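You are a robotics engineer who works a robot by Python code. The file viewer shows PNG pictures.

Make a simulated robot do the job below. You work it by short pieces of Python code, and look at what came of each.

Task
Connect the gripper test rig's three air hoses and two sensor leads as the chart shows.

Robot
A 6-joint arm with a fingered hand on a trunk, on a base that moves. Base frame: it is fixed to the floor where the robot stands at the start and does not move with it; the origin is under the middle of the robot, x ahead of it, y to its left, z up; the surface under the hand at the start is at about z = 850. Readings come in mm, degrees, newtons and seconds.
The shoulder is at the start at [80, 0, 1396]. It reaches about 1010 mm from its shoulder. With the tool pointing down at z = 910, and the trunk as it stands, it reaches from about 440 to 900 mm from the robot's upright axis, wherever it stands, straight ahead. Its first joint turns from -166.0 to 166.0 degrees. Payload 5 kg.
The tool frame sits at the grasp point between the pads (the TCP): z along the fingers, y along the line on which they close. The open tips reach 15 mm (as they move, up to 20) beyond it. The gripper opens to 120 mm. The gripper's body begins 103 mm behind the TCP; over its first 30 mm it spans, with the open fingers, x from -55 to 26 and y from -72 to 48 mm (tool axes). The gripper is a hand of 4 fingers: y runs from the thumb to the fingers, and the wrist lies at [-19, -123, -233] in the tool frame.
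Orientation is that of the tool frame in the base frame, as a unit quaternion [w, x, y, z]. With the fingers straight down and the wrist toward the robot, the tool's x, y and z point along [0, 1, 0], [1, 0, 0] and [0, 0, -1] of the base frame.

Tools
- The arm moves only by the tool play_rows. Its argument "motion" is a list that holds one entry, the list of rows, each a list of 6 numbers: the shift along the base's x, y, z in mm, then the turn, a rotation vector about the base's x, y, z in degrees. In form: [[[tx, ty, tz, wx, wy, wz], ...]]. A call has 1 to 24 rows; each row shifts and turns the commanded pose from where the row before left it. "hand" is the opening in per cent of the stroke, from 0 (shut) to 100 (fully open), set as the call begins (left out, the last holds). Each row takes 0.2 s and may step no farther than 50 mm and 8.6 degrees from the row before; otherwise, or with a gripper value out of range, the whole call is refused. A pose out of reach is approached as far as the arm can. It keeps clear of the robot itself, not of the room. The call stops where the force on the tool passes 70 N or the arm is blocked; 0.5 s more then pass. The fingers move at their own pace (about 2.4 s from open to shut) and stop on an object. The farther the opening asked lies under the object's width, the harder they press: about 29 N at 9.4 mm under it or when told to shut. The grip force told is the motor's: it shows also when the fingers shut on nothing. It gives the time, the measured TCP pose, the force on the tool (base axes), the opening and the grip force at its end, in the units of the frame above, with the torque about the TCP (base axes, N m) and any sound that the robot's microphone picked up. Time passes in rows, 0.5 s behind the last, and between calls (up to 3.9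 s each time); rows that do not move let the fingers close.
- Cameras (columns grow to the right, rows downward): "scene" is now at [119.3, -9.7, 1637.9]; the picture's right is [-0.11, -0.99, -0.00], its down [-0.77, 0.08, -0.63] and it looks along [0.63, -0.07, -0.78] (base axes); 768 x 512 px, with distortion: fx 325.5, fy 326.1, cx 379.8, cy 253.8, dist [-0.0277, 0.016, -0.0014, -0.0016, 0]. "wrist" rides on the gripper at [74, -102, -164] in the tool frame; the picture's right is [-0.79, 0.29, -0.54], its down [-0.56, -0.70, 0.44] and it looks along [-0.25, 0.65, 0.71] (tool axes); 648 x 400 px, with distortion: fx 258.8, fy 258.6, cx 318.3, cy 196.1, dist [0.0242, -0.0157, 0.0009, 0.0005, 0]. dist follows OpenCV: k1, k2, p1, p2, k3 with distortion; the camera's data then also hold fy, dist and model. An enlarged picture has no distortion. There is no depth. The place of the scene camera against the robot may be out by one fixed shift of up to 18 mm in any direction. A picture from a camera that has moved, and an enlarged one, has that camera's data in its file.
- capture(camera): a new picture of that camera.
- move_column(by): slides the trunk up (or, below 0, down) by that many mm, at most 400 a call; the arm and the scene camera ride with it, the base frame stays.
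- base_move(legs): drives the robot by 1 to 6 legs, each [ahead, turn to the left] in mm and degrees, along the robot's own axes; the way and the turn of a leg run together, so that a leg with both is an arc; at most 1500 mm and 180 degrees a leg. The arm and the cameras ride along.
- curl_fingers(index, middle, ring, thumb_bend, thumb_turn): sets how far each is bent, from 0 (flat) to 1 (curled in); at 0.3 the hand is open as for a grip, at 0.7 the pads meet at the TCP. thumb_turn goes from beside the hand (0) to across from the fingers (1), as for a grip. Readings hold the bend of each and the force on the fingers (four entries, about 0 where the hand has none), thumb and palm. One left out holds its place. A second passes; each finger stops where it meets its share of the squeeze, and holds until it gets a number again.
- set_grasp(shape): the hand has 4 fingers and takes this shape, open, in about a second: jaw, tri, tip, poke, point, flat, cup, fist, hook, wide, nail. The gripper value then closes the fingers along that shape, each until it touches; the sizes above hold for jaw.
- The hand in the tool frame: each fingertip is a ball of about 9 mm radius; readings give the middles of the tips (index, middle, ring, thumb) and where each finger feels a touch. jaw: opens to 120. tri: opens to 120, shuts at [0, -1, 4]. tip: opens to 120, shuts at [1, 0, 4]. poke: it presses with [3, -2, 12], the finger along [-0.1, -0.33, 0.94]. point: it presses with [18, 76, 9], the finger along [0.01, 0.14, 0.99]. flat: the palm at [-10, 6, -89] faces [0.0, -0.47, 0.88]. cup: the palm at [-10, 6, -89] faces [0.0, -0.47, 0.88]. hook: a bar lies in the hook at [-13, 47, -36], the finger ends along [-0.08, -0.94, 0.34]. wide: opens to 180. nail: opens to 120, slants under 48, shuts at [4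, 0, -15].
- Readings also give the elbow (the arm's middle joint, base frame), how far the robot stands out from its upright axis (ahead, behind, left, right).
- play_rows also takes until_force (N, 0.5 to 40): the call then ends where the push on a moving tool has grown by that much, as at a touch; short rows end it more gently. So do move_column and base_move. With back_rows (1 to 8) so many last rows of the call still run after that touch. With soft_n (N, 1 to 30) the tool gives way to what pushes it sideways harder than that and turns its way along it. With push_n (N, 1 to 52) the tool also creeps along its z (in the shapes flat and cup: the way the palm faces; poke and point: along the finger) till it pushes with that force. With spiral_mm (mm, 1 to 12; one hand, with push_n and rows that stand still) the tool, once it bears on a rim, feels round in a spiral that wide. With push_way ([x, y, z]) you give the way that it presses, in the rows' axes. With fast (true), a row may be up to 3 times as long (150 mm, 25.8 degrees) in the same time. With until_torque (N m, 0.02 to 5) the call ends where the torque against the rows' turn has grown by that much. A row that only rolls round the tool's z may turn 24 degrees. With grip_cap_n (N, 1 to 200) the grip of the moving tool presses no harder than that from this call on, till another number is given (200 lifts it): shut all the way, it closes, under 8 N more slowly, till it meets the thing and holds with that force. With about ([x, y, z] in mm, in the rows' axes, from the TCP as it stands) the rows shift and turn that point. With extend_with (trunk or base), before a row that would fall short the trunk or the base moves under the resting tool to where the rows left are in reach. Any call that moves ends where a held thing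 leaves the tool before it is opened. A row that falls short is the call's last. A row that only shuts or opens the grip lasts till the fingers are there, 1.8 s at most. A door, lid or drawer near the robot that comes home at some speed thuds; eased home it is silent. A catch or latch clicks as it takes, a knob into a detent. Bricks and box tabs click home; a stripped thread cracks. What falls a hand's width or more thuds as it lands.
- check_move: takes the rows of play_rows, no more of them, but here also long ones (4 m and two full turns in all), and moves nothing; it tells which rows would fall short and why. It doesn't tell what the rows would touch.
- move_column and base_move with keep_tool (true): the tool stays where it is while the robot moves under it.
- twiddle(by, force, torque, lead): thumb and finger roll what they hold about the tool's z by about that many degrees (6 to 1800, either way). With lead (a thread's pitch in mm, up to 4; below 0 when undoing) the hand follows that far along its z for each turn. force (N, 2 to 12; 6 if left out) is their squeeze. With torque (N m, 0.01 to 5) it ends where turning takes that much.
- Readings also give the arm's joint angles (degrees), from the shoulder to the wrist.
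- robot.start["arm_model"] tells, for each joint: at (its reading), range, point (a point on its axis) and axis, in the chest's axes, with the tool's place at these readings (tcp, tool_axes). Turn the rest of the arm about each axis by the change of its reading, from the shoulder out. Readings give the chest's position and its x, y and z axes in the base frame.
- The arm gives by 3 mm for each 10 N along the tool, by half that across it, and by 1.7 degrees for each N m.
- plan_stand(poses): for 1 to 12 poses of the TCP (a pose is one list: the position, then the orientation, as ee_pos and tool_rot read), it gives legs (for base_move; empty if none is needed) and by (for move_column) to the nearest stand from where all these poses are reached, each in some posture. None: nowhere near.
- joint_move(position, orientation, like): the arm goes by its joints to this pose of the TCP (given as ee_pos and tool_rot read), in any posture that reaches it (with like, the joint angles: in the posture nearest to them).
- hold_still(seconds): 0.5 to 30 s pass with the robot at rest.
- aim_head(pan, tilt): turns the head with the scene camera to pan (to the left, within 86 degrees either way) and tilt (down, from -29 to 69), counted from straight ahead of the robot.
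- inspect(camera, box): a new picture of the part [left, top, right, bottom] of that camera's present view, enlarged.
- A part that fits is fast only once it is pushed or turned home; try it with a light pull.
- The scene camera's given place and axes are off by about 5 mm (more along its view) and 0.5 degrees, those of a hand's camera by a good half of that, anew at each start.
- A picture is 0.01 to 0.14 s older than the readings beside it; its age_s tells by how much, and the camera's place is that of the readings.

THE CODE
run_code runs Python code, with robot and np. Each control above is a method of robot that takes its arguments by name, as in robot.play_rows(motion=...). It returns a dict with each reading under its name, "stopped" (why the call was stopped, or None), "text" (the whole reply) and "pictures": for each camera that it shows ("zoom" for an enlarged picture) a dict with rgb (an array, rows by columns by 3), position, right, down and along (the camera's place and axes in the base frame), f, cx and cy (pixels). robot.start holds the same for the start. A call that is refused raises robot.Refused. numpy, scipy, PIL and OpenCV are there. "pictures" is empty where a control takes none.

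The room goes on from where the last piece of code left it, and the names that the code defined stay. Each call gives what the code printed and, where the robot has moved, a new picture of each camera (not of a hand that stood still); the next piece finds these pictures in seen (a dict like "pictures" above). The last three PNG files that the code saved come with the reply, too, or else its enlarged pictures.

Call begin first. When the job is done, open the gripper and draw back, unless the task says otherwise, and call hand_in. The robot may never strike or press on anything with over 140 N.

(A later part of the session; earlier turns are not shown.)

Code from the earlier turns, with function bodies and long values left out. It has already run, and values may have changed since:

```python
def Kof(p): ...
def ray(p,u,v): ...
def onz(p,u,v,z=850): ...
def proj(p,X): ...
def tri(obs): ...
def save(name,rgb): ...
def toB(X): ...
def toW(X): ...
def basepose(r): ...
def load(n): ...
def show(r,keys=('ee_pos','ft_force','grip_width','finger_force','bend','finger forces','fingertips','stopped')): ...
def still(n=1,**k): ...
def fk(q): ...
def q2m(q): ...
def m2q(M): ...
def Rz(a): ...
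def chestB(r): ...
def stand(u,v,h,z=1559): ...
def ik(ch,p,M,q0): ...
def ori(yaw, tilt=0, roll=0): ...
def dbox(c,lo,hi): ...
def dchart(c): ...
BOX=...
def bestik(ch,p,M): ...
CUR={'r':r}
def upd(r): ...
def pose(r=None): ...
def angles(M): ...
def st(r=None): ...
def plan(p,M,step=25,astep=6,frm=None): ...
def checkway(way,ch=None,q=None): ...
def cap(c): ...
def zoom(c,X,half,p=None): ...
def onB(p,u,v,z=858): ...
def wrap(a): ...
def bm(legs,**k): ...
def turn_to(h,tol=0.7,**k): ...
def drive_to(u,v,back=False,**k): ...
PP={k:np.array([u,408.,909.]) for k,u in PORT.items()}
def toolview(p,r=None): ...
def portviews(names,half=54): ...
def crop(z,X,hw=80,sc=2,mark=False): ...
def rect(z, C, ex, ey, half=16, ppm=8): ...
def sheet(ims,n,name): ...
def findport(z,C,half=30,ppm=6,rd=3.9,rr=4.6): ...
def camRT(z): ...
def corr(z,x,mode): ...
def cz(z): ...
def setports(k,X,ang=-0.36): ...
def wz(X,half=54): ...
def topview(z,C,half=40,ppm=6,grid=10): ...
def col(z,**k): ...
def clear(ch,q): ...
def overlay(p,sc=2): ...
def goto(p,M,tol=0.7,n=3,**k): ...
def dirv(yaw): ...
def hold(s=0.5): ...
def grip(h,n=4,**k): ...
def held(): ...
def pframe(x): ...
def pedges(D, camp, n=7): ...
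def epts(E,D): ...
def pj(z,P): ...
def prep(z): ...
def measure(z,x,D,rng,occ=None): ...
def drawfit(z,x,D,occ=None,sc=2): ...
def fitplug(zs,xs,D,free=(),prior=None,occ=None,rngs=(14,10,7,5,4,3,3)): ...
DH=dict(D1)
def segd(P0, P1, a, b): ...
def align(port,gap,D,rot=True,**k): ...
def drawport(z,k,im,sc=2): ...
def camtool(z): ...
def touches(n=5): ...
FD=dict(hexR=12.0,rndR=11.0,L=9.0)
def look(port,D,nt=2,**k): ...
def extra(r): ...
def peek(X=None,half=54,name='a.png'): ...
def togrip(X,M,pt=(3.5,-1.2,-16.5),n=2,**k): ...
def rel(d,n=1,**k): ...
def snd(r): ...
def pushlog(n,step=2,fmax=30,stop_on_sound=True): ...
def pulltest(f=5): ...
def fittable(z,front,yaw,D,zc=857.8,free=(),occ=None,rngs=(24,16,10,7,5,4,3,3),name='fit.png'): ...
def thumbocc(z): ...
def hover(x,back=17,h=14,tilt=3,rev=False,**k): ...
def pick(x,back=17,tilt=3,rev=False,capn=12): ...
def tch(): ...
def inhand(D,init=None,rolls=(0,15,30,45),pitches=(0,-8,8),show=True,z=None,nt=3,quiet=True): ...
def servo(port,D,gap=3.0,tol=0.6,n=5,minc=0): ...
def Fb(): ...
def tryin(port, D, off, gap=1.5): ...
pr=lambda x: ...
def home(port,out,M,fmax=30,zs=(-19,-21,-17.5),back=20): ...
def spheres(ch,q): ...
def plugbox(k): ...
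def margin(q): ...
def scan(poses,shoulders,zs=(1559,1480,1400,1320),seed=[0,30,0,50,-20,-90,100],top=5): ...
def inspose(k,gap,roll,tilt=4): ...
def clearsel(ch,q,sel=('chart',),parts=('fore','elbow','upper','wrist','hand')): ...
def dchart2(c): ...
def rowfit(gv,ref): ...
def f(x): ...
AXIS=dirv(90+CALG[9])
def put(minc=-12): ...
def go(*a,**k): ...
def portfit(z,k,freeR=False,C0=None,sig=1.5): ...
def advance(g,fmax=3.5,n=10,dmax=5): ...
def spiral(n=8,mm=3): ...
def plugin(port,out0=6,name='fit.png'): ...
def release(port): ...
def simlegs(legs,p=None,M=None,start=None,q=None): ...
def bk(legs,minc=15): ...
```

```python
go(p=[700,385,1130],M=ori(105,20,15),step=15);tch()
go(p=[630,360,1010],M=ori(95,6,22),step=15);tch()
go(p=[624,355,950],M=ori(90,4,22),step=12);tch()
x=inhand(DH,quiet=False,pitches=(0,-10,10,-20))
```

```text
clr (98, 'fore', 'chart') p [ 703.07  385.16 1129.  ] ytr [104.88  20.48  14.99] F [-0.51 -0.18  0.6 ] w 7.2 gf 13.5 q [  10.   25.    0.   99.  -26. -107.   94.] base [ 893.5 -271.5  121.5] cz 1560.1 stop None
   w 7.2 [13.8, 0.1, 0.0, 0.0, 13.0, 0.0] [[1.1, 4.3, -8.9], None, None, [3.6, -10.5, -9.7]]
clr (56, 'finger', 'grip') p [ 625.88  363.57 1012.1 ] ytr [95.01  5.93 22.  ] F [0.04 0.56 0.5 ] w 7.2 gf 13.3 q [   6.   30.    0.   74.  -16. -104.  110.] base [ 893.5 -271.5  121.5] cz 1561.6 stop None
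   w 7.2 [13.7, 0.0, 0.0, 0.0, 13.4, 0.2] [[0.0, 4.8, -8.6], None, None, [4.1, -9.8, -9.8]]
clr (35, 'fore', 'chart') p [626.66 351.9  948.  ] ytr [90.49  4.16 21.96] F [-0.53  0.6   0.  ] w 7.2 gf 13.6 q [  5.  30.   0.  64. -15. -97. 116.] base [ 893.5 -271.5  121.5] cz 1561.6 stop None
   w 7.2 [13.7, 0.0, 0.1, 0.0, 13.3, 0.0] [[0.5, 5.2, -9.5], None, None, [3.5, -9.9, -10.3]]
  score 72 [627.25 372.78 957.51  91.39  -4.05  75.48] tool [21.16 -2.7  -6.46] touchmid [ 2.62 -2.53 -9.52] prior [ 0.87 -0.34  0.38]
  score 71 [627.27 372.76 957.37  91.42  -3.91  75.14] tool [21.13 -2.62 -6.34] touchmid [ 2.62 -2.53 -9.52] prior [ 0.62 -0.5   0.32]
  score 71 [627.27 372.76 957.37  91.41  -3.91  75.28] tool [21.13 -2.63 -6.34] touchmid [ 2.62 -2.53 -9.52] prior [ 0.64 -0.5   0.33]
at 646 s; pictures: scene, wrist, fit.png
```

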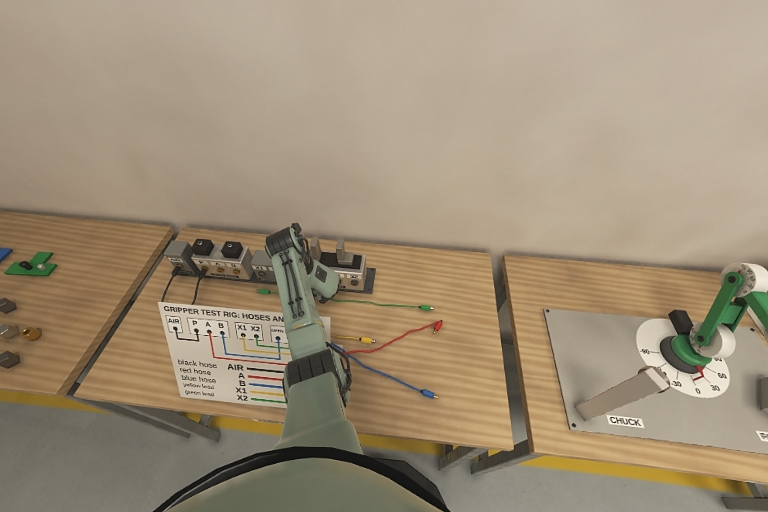

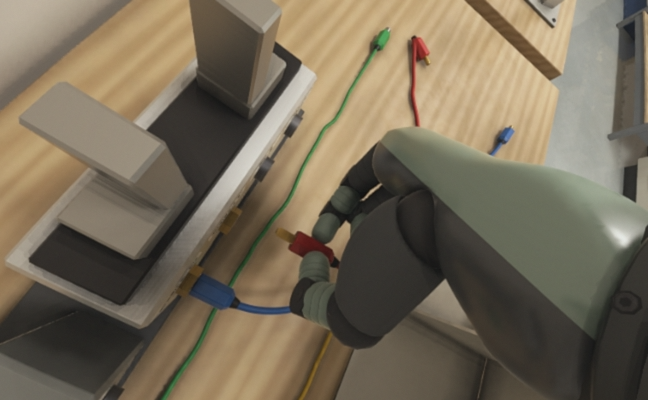

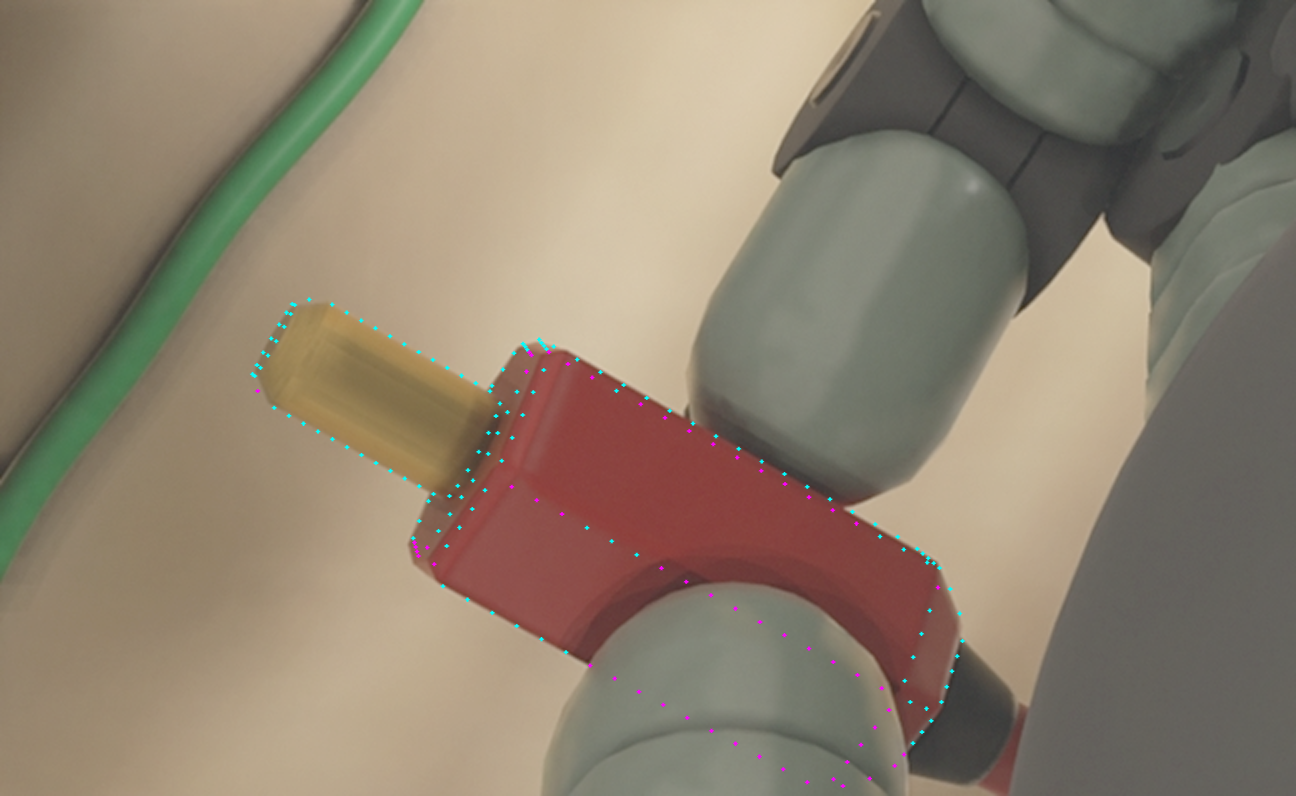

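```python
_pedges=pedges
def pedges(D,camp,n=7):
    E=_pedges(D,camp,n);out=[]
    for fa,fb,s,w in E:
        a,b=fa(D),fb(D)
        if w==.5 and abs(a[0]+D['cf'])<1e-6 and abs(b[0]+D['cf'])<1e-6: continue
        if w==.5 and abs(a[0])<1e-6 and abs(b[0])<1e-6 and np.hypot(*a[1:])>D['rp']+1: w=1.0
        out.append((fa,fb,s,w))
    return out
x=inhand(DH,quiet=False,pitches=(0,-5,5))
PP['SHUT']=PP['OPEN']+55*np.cross(AXIS,[0,0,1])
align('SHUT',20,DH);e=look('SHUT',DH)
```

```text
score 75 [626.93 372.81 958.32  91.13  -1.14  27.08] tool [21.16 -3.24 -7.11] touchmid [ 2.32 -2.63 -9.43] prior [ 1.27 -0.5  -0.2 ]
  score 72 [626.98 372.88 958.51  91.37  -1.02  24.49] tool [21.24 -3.26 -7.3 ] touchmid [ 2.32 -2.63 -9.43] prior [ 1.1  -0.31 -0.38]
  score 72 [627.09 372.84 958.37  91.75  -1.31  75.77] tool [21.2  -3.11 -7.23] touchmid [ 2.32 -2.63 -9.43] prior [ 0.52 -0.26 -0.54]
clr (12, 'fore', 'chart') p [619.69 360.02 900.4 ] ytr [89.19  5.01 22.18] F [ 0.34  0.83 -0.5 ] w 7.2 gf 13.1 q [  5.  32.   0.  51. -15. -87. 121.] base [ 893.5 -271.5  121.5] cz 1561.6 stop None
  score 74 [620.41 379.91 911.72  89.62  -0.44  27.03] tool [21.24 -3.24 -7.21] touchmid [ 2.38 -2.53 -9.6 ] prior [ 1.63 -0.57 -0.14]
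ERR [ -1.28 -21.39   0.53] yaw 89.6 pitch -0.4 port shift [-0.07  0.23  0.44] R 12.03 w 7.2
at 650 s; pictures: scene, wrist, fit.png
```

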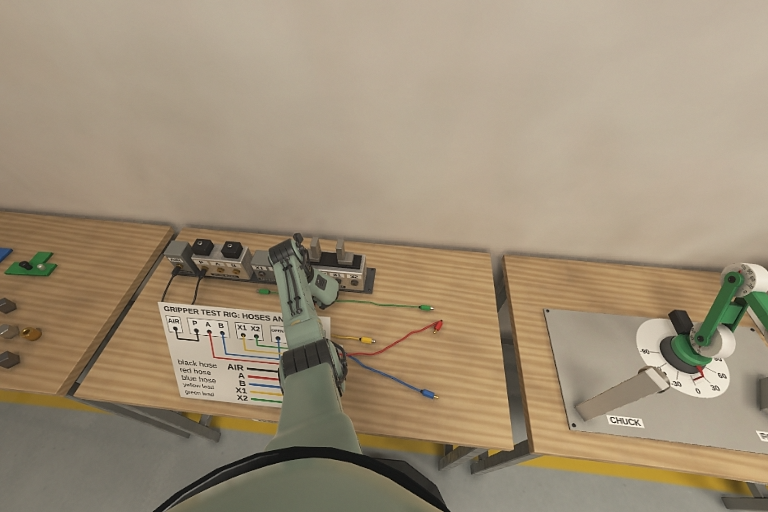

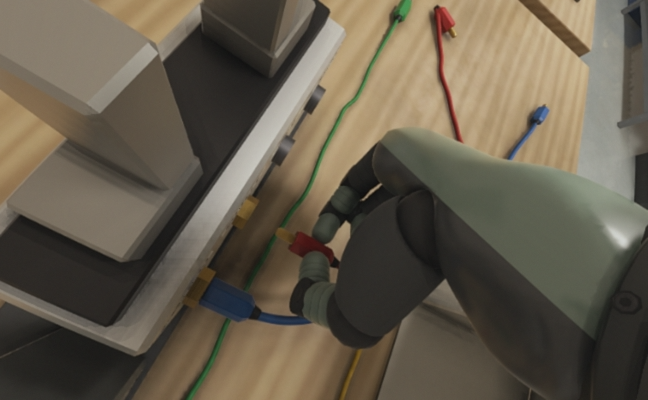

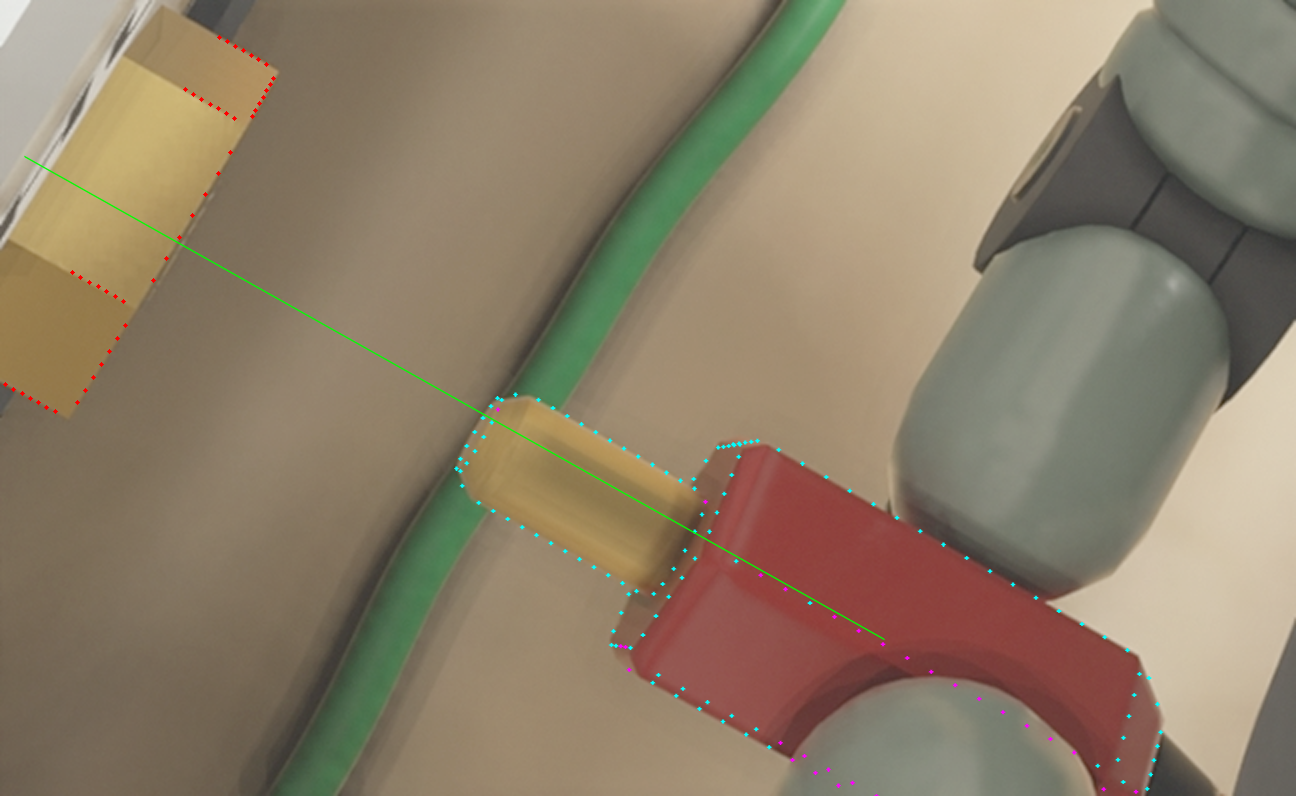

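```python
def enter(port,D,zb=-0.6):
    e=look(port,D)
    for i in range(3):
        d=np.array([-e[0],0,zb-e[2]])
        if i and np.linalg.norm(d)<0.9 and e[1]>-5: break
        go(d=d+AXIS*(-3.5-e[1]),step=5,minc=-2,quiet=True);e=look(port,D)
    print('chart clearance',clearsel(chestB(CUR['r']),CUR['r']['joint angles']),'J4',CUR['r']['joint angles'][3])
    g=-e[1];p0=pose()[0].copy()
    adv=advance(g,fmax=2.5,dmax=6)
    if adv<4: spiral()
    print('total depth by hand %.1f'%((pose()[0]-p0)@AXIS-g))
enter('SHUT',DH)
z=peek()
```

```text
score 74 [620.8  379.89 911.37  90.27  -0.57  15.49] tool [21.14 -3.01 -6.95] touchmid [ 2.5 -2.5 -9.8] prior [ 0.66 -0.92 -0.51]
ERR [ -0.94 -21.59   0.1 ] yaw 90.3 pitch -0.6 port shift [-0.18  0.41  0.5 ] R 12.03 w 7.2
  score 72 [622.33 397.08 907.94  90.04  -1.73  14.18] tool [20.49 -2.14 -5.47] touchmid [ 2.27 -2.38 -9.27] prior [-0.66 -1.57 -0.06]
ERR [ 1.29 -4.19 -3.6 ] yaw 90.0 pitch -1.7 port shift [-0.87  0.19  0.48] R 12.03 w 7.2
  score 79 [622.64 398.22 910.56  89.92  -1.68  14.24] tool [20.57 -2.29 -5.77] touchmid [ 2.42 -2.58 -9.65] prior [-0.8  -1.67 -0.08]
ERR [-0.11 -3.15 -0.5 ] yaw 89.9 pitch -1.7 port shift [0.88 0.29 0.02] R 12.03 w 7.2
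chart clearance 25 J4 44.7
depth -0.2 F [ 0.29 -4.13  0.  ] lat [0.06 1.6 ]
    ['mean force: [-2.95, -4.19, -0.02]', 'wrist_torque: [0.07, -0.04, 0.01]', 'finger forces: [13.0, 0.1, 0.1, 0.0, 11.6, 0.1]', 'touch: [[1.6, 4.6, -8.7], -, -, [1.8, -10.1, -10.4]]', 'the tool went since the first touch: [4.8, 6.9, -1.7]', 'stopped in row 4: it sank and bears again, or is held from two sides; the commanded pose is now the measured one']
moved [-0.54  7.9  -0.3 ] F [ 2.01 -2.76  0.6 ] w 7.0
total depth by hand 7.7
at 663 s; pictures: scene, wrist, fit.png, a.png
```

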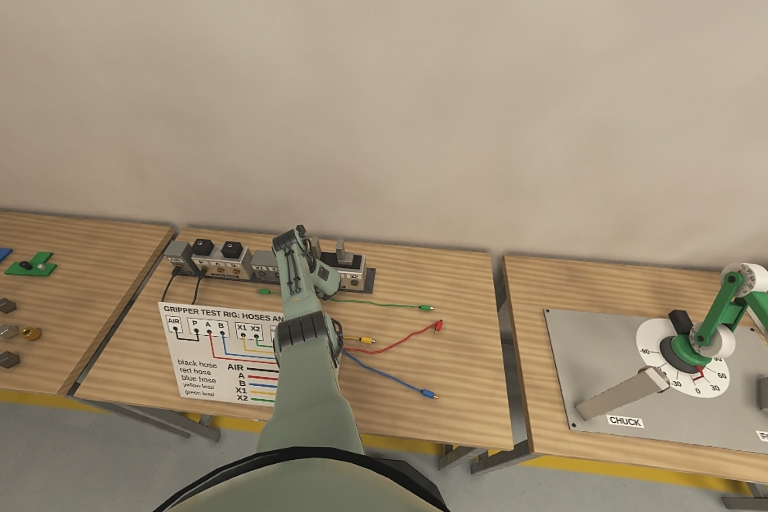

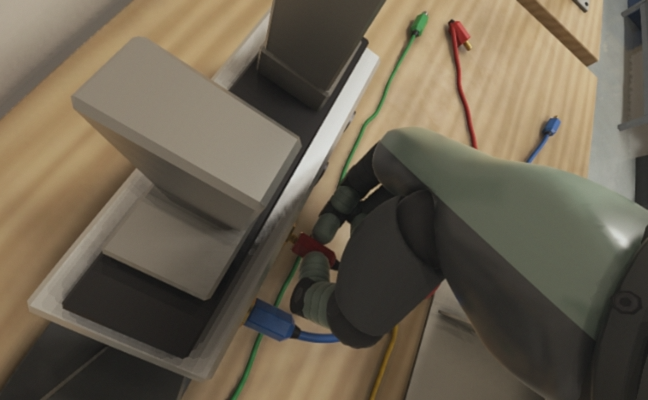

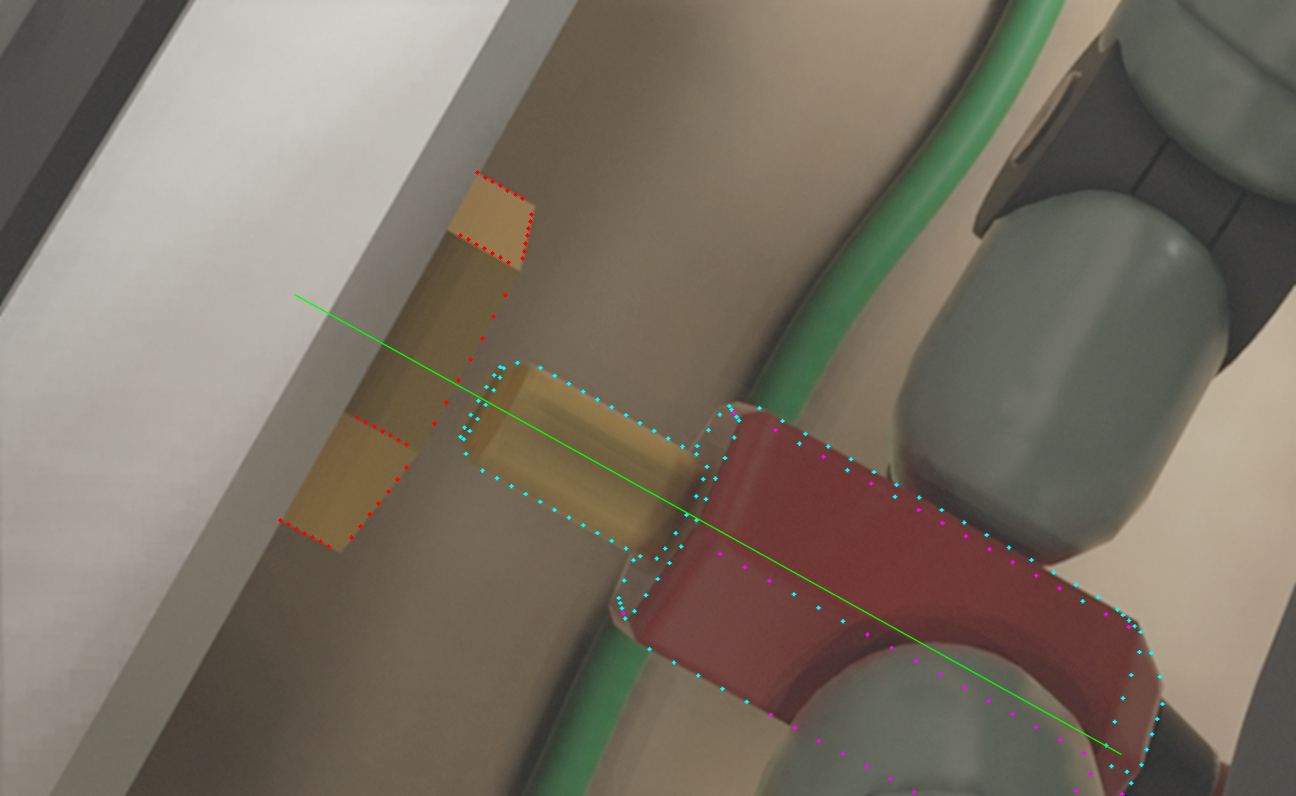

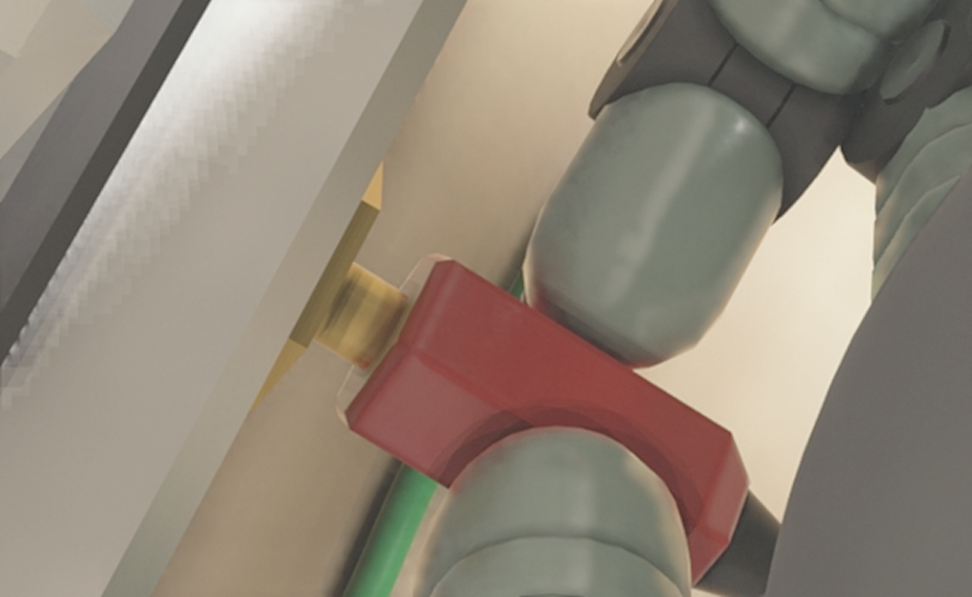

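```python
def seal(port,M,op=24):
    r=pushlog(4,2,8.5)
    while Fb()[1]<-2: rel(-AXIS*2,2)
    p,Mc=camtool(cz(cap('wrist')));print('port in tool',(PP[port]-AXIS*25-p)@Mc,CUR['r'].get('touch'))
    r=grip(op,6)
    togrip(PP[port]-AXIS*(6+20),M,pt=(3.5,-1.2,-17.0))
    return plugin(port)
PP['SHUT']=PP['SHUT']+[0,0.3,0.3]
x=seal('SHUT',ori(90,5,22))
```

```text
0 [619.35 389.09 903.6 ] F [-0.4  -7.13  1.5 ] w 7.0 touch [[2.4, 5.6, -8.9], None, None, [2.0, -10.6, -10.0]] [] None
1 [619.16 389.46 903.6 ] F [ 1.93 -9.34  0.3 ] w 7.0 touch [[2.6, 4.8, -9.8], None, None, [2.7, -10.8, -10.0]] [] None
port in tool [ 0.62 -1.85 -8.95] [[1.9, 4.8, -8.9], None, None, [1.6, -9.5, -10.0]]
w 28.4 gf 0.1 ff [0.1, 0.0, 0.0, 0.1, 0.0, 0.1] tips [[3.3, 24.8, -13.6], [-13.2, -3.6, -56.4], [3.1, -24.9, -16.1]] F [-0.19  0.37 -0.2 ] None
pinch err [-0.83  0.61 -0.32]
p [615.97 387.33 894.5 ] ytr [90.46  5.48 21.5 ] F [ 0.64 -1.03  0.2 ] w 28.4 gf 0.0 q [  6.  40.   0.  36. -16. -79. 122.] base [ 893.5 -271.5  121.5] cz 1561.6 stop None
seated plug [620.61 410.25 912.4   86.64  -3.85  75.06] rel port [-1.29 -5.    1.46] score 63
at 669 s; pictures: scene, wrist, fit.png
```

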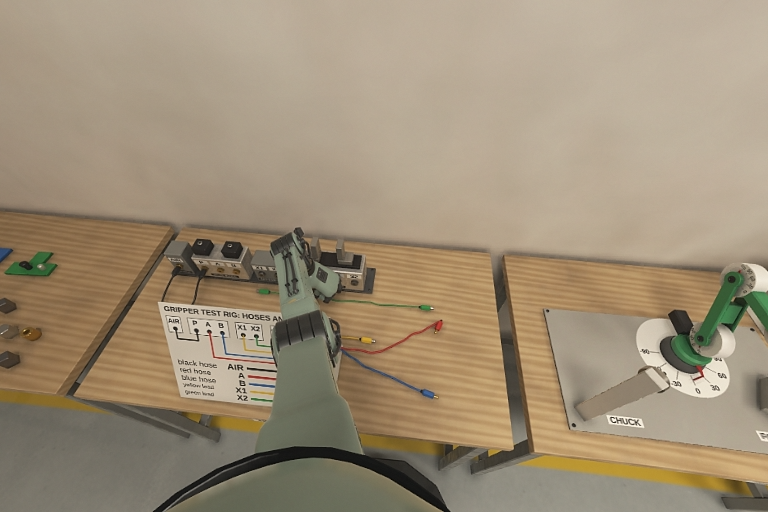

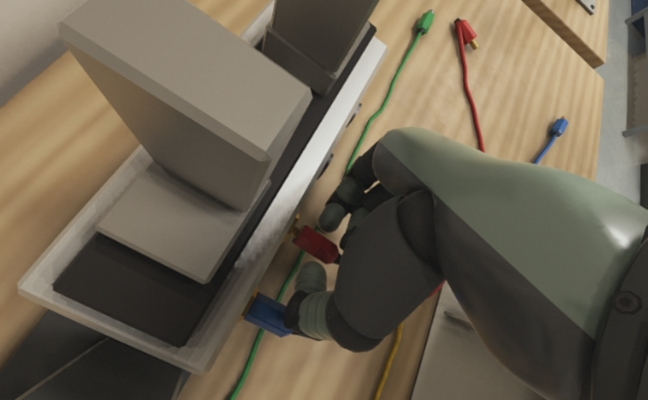

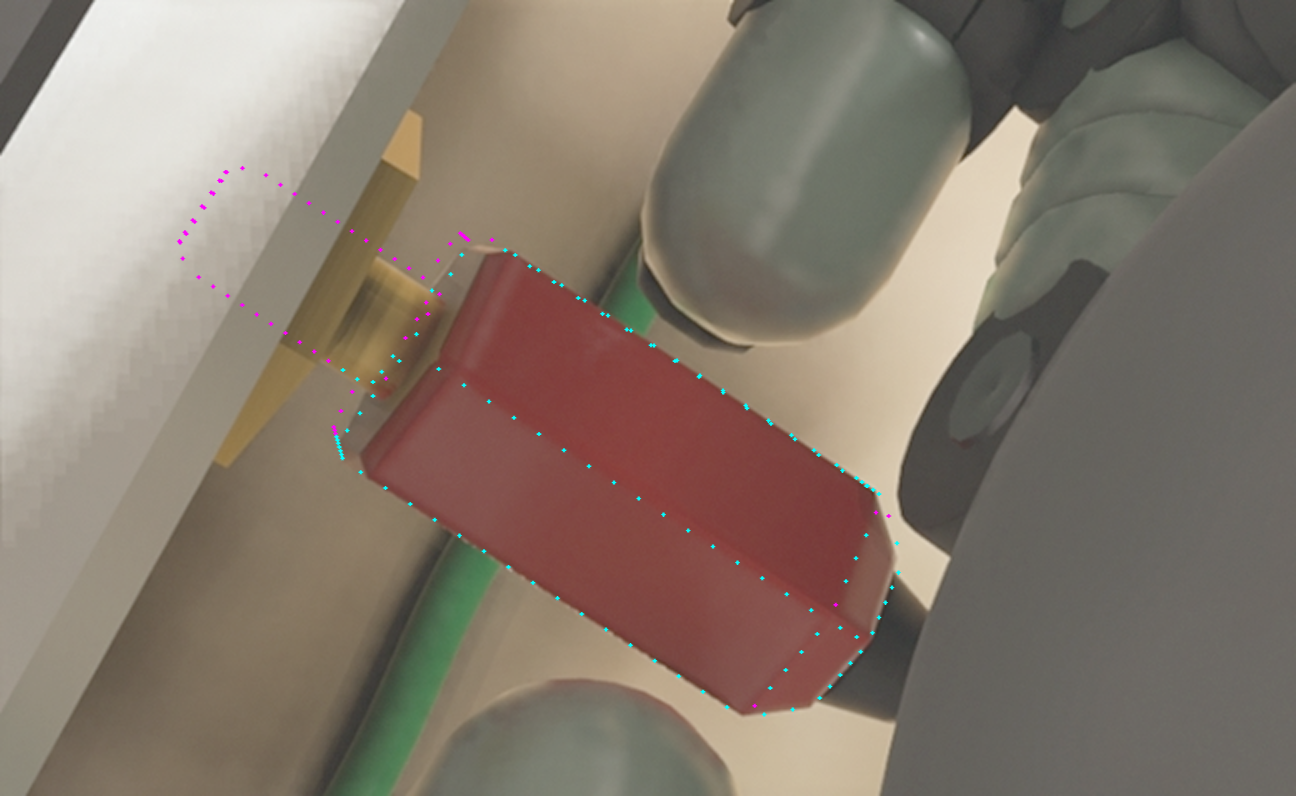

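```python
s=home('SHUT',6.3,ori(90,5,22),zs=(-17.3,-19,-16))
z=peek()
if s: pulltest(5)
```

```text
pinch err [ 1.22  1.67 -0.  ]
p [616.89 389.33 893.7 ] ytr [90.3   5.33 22.1 ] F [-1.22 -0.27  0.3 ] w 28.4 gf 0.0 q [  6.  40.   0.  37. -16. -79. 121.] base [ 893.5 -271.5  121.5] cz 1561.5 stop None
w 10.0 gf 29.0 ff [24.7, 0.0, 0.0, 0.0, 20.9, 0.1] tips [[7.0, 11.8, -16.3], [-11.3, -2.9, -68.8], [2.7, -17.1, -17.5]] F [ 3.2  -1.98  0.4 ] None
[[7.0, 7.0, -16.9], None, None, [3.0, -10.2, -14.9]]
0 adv 0.5 F [ 3.91 -5.08  0.6 ] gf 29.1 w 10.0 [] None
1 adv 2.0 F [ 2.1  -7.86 -0.4 ] gf 28.9 w 9.6 [] None
2 adv 1.5 F [ 1.59 -9.11 -0.5 ] gf 28.8 w 8.8 [] None
3 adv 3.3 F [  1.56 -11.8    0.  ] gf 29.1 w 8.9 [] None
4 adv 6.7 F [  0.72 -10.54  -0.1 ] gf 29.1 w 8.9 ['heard: snap'] None
0 [615.5  397.29 892.8 ] F [  2.5  -12.57   0.6 ] w 9.3 touch [[5.3, 6.6, -17.4], None, None, [3.4, -8.6, -15.9]] [] None
  pull [615.61 396.85 892.8 ] [-0.05 -8.15  1.2 ] [] None
  pull [616.39 395.67 893.6 ] [ 2.17 -3.55 -0.7 ] [] None
  pull [616.34 394.96 893.9 ] [0.42 2.1  0.  ] [] None
  pull [615.82 393.58 894.1 ] [-0.69  4.58 -0.3 ] [] None
  pull [615.41 393.75 893.5 ] [-0.12  9.86  0.6 ] [] None
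at 682 s; pictures: scene, wrist, a.png
```

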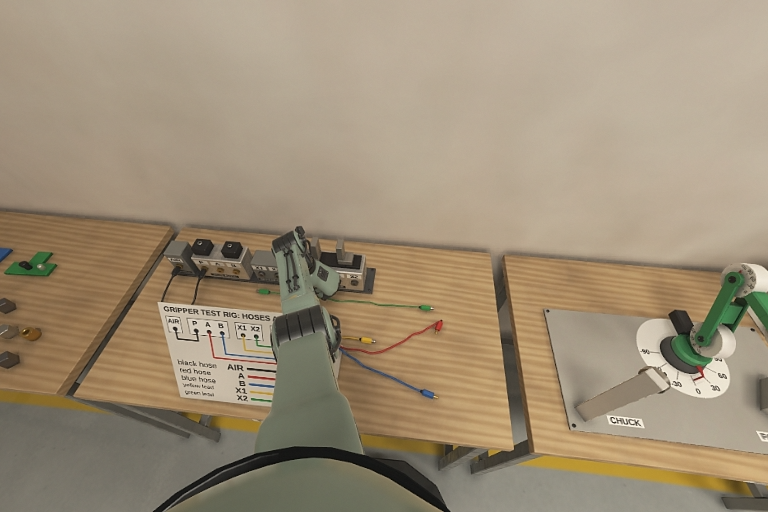

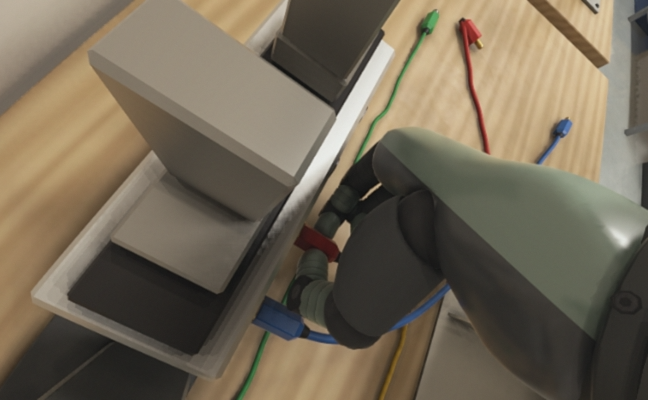

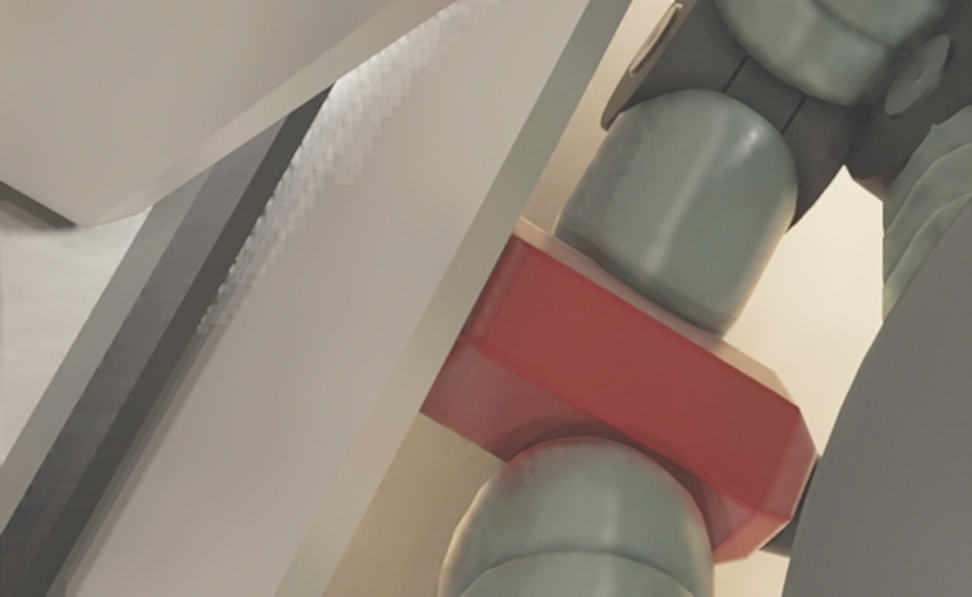

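```python
release('SHUT')
z=peek(PP['SHUT']-AXIS*15-[25,0,0],90,name='b.png')
go(p=[720,355,1020],M=ori(100,4,20))
go(p=[950,320,1000],M=ori(150,3,5))
go(p=[1040,340,930],M=ori(215,3,0))
hold();R0=np.array([1005,310,858.]);za=wz(R0,110)
save('top.png',topview(za,R0,70,4))
```

```text
w 31.4 gf 0.2 ff [0.0, 0.0, 0.0, 0.0, 0.0, 0.1] tips [[4.7, 25.2, -15.4], [-11.9, -4.5, -56.2], [2.9, -25.5, -15.7]] F [-0.63  0.11  0.4 ] None
clr (21, 'finger', 'grip') p [624.38 375.15 950.9 ] ytr [90.27  5.48 21.88] F [ 0.42 -0.03 -0.2 ] w 31.3 gf 0.0 q [  6.  33.   0.  59. -16. -94. 117.] base [ 893.5 -271.5  121.5] cz 1561.5 stop None
clr (37, 'finger', 'grip') p [ 718.46  356.64 1017.8 ] ytr [100.09   3.72  19.89] F [ 0.56 -0.04 -1.1 ] w 31.3 gf 0.2 q [  14.   25.    0.   82.  -18. -106.   94.] base [ 893.5 -271.5  121.5] cz 1561.5 stop None
clr (61, 'finger', 'grip') p [951.01 320.86 999.8 ] ytr [149.81   3.01   4.84] F [-0.15 -0.13 -0.4 ] w 31.3 gf 0.1 q [ 41.   8.   0. 102.  -8. -79.  21.] base [ 893.5 -271.5  121.5] cz 1561.5 stop None
clr (115, 'tip', 'table') p [1040.49  339.65  932.5 ] ytr [-145.1     2.98    0.16] F [ 0.06 -0.22 -0.1 ] w 31.3 gf 0.2 q [ 63.  24.   0.  66.  35. -78. -69.] base [ 893.5 -271.5  121.5] cz 1561.5 stop None
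at 695 s; pictures: scene, wrist, b.png, top.png
```

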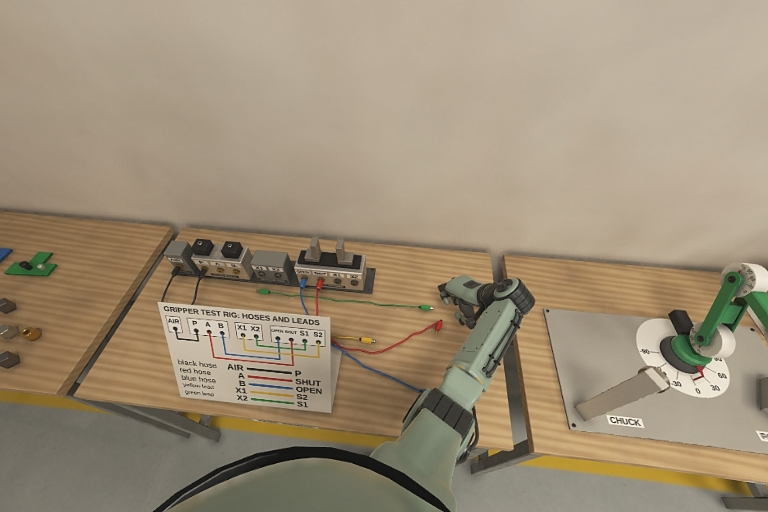

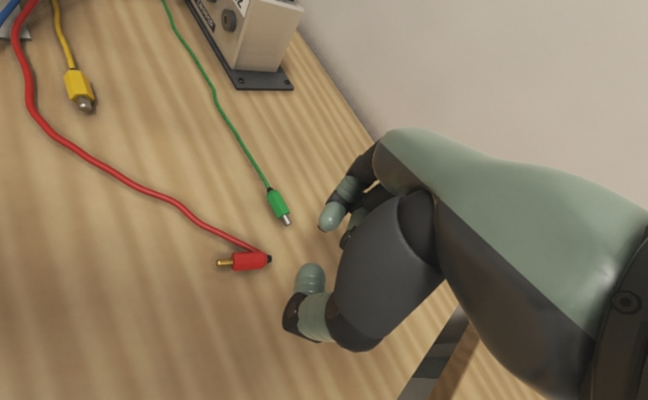

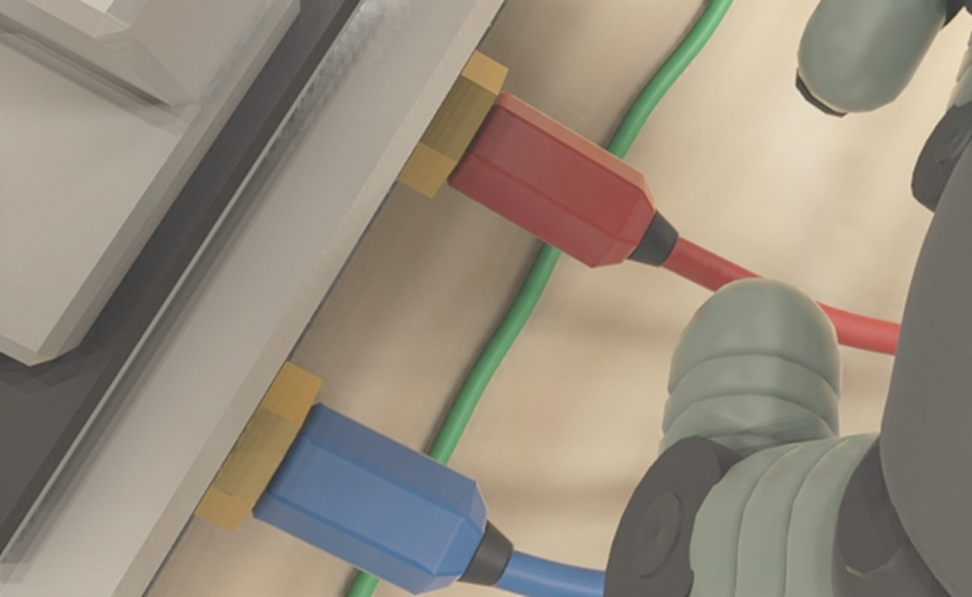

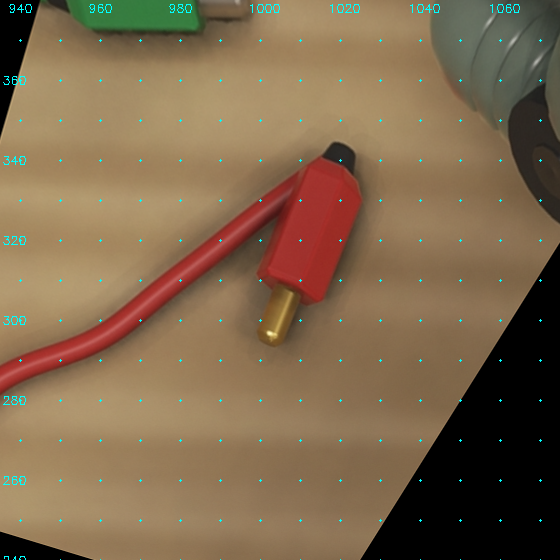

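```python
import inspect as _ins
names=[n for n,v in globals().items() if callable(v) and getattr(v,'__module__',None) in (None,'__main__', globals().get('__name__')) and not n.startswith('_')]
print(names)
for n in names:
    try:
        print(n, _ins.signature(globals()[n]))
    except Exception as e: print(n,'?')
print(DH); print(PP); print(FD); print(BOX)
st()
```

```text
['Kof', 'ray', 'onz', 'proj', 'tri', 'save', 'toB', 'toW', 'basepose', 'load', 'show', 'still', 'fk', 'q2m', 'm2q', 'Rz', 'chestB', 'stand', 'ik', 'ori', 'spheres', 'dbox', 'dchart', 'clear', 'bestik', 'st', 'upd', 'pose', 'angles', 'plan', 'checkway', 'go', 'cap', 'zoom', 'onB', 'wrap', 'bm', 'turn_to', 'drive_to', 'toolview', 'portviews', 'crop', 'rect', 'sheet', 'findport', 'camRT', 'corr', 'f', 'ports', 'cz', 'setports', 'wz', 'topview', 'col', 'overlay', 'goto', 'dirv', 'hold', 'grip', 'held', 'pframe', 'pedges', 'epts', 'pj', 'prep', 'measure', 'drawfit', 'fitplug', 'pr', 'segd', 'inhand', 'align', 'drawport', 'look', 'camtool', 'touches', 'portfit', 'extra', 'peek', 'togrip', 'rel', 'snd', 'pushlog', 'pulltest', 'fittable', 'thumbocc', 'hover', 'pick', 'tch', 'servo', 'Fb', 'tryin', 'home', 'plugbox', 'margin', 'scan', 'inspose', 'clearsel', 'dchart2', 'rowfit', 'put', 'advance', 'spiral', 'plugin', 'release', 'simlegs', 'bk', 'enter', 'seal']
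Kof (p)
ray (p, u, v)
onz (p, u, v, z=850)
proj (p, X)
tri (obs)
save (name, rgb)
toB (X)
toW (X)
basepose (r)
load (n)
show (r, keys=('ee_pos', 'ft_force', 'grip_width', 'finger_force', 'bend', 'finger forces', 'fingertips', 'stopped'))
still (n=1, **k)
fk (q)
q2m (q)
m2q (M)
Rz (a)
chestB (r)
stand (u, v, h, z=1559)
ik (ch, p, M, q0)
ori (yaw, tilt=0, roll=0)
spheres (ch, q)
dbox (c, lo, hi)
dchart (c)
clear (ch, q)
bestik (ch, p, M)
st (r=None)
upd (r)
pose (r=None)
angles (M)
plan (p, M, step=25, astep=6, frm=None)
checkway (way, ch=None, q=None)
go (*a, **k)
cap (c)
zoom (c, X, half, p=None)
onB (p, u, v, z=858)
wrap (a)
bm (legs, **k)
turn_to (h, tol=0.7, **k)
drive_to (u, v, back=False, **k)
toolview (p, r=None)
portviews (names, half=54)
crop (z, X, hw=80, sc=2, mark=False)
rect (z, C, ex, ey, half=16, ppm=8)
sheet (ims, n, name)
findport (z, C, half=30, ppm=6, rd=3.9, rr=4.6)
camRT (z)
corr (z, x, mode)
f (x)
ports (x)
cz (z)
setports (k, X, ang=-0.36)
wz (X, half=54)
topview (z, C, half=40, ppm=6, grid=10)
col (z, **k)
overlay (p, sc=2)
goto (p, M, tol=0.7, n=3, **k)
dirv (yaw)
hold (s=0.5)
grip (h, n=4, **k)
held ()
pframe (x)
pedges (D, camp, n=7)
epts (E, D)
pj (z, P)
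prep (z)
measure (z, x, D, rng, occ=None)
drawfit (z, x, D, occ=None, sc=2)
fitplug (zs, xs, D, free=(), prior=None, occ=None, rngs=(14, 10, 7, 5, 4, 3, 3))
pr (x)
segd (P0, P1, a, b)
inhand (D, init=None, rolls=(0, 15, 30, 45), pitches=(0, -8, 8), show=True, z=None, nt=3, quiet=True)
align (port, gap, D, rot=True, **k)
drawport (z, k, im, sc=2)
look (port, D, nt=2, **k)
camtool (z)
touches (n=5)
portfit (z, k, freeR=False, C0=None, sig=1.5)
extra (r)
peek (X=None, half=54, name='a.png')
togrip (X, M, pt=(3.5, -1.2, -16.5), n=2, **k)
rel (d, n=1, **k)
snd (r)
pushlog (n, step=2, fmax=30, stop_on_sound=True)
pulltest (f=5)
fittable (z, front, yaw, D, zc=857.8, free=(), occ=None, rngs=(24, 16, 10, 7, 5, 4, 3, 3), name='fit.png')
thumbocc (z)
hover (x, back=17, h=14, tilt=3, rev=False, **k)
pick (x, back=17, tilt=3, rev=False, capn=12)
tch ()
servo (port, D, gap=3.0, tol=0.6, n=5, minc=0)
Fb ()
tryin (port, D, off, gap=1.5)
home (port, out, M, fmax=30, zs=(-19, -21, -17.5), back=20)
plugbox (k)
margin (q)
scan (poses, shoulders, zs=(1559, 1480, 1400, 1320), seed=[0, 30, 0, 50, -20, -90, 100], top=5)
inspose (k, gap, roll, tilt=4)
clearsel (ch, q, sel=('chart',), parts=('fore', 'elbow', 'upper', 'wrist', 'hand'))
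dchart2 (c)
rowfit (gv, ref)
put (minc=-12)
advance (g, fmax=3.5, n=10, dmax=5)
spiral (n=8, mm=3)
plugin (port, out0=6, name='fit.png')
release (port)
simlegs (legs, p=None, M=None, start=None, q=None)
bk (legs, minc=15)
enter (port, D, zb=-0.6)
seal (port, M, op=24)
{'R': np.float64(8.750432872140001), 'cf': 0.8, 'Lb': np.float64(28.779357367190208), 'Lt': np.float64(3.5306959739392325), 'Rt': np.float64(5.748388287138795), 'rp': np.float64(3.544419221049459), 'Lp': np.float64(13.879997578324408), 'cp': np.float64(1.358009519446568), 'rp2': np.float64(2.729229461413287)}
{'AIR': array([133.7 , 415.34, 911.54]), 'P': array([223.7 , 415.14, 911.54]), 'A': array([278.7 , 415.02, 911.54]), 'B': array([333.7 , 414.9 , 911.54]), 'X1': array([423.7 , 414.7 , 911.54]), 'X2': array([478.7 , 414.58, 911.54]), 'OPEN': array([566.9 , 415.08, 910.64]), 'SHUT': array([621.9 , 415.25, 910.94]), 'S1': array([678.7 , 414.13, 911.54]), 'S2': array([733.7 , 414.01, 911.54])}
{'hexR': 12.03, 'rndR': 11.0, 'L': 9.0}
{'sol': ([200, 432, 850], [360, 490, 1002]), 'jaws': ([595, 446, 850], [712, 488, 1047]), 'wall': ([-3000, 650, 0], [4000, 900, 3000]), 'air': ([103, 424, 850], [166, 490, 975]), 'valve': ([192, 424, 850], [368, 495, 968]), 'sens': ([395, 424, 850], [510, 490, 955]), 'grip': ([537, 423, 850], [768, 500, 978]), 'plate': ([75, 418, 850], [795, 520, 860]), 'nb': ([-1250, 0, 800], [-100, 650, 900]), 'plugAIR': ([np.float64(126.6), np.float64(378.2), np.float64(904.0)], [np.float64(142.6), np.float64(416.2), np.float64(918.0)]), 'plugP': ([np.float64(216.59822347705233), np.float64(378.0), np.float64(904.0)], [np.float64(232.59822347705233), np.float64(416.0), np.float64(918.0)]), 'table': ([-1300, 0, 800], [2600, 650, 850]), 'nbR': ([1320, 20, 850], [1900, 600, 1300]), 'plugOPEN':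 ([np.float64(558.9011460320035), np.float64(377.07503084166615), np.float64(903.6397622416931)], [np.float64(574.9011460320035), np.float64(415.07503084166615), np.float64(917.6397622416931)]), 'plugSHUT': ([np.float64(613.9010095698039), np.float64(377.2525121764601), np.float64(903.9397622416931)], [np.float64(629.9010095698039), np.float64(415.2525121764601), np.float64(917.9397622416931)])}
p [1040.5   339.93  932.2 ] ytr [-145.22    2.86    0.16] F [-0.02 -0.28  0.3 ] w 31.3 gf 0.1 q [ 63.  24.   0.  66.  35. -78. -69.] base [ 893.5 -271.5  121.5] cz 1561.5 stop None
at 695 s; pictures: none, as the robot has not moved
```

```python
s=cap('scene'); w=cap('wrist')
save('s.png',s['rgb']); save('w.png',w['rgb'])
```

```text
at 695 s; pictures: s.png, w.png
```

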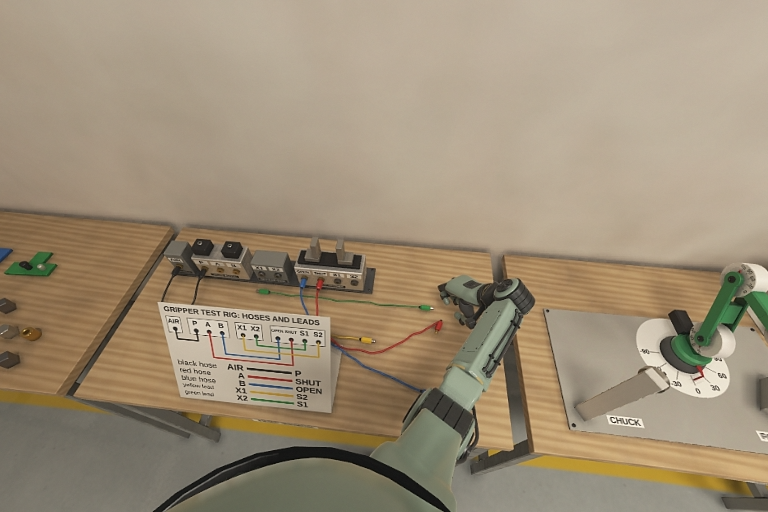

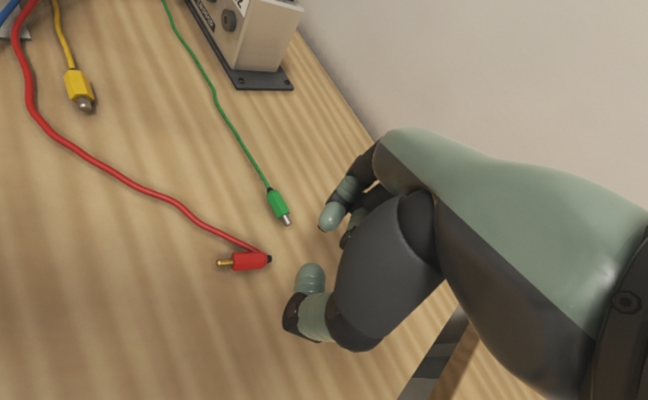

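```python
z=wz(np.array([1000,330,858.]),80)
save('a.png',topview(z,np.array([1000,330,858.]),70,5))
```

```text
at 695 s; pictures: a.png
```

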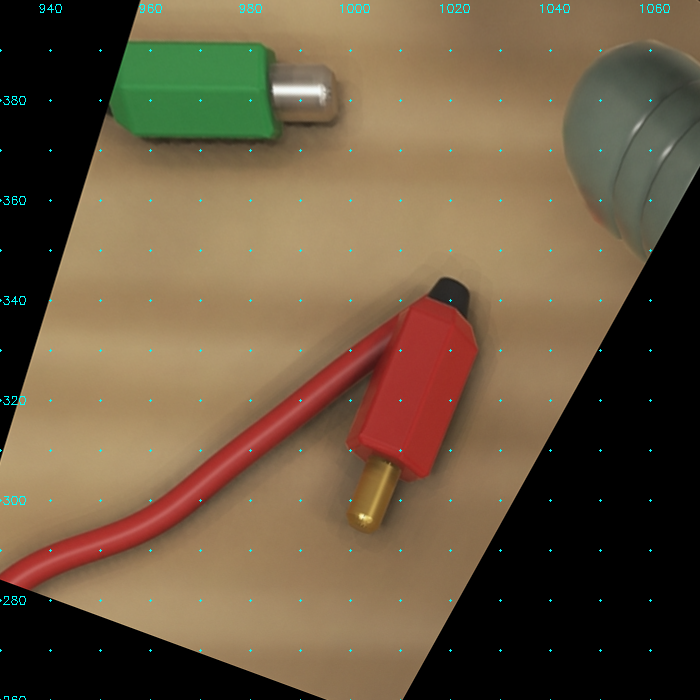

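```python
xr,_=fittable(z,(1007.5,307),251,DH,name=None)
r=upd(robot.set_grasp(shape='poke'));print(r['fingertips'],r['bend'] if 'bend' in r else '');st()
ft=np.array(CUR['r']['fingertips'])
tipi=ft[ft[:,2].argmax()];print(tipi)
Jt=xr[:2]-36*dirv(xr[3])[:2];print(Jt)
def arcpt(th,a=45,b=16.5): return np.r_[Jt+a*dirv(th)[:2]+b*dirv(th-90)[:2],0]
X=arcpt(xr[3])+[0,0,885];print(X)
togrip(X,ori(215,3,0),pt=tipi,minc=-10,step=12)
peek(np.array([1000,310,860.]),54)
```

```text
table fit [1007.06  307.35  857.73  248.59    0.13   -3.54] score 98
[[3.1, 4.6, 4.6], [-11.8, -2.5, -50.4], [-33.0, -9.4, -58.3], [12.8, 0.4, -45.3]] [0.7, 0.9, 0.92, 1.0, 0.94]
p [1040.56  339.71  932.3 ] ytr [-145.22    2.86    0.16] F [ 1.19 -0.15 -0.1 ] w 0.1 gf 0.0 q [ 63.  24.   0.  66.  35. -78. -69.] base [ 893.5 -271.5  121.5] cz 1561.5 stop None
[3.1 4.6 4.6]
[1020.2   340.87]
[988.41 305.   885.  ]
pinch err [ 0.27 -1.75  0.91]
p [993.51 304.5  889.7 ] ytr [-145.22    2.98    0.17] F [-0.06  0.22  0.1 ] w 0.1 gf 0.0 q [ 60.  16.   0.  71.  35. -74. -69.] base [ 893.5 -271.5  121.5] cz 1561.5 stop None
at 700 s; pictures: scene, wrist, a.png
```

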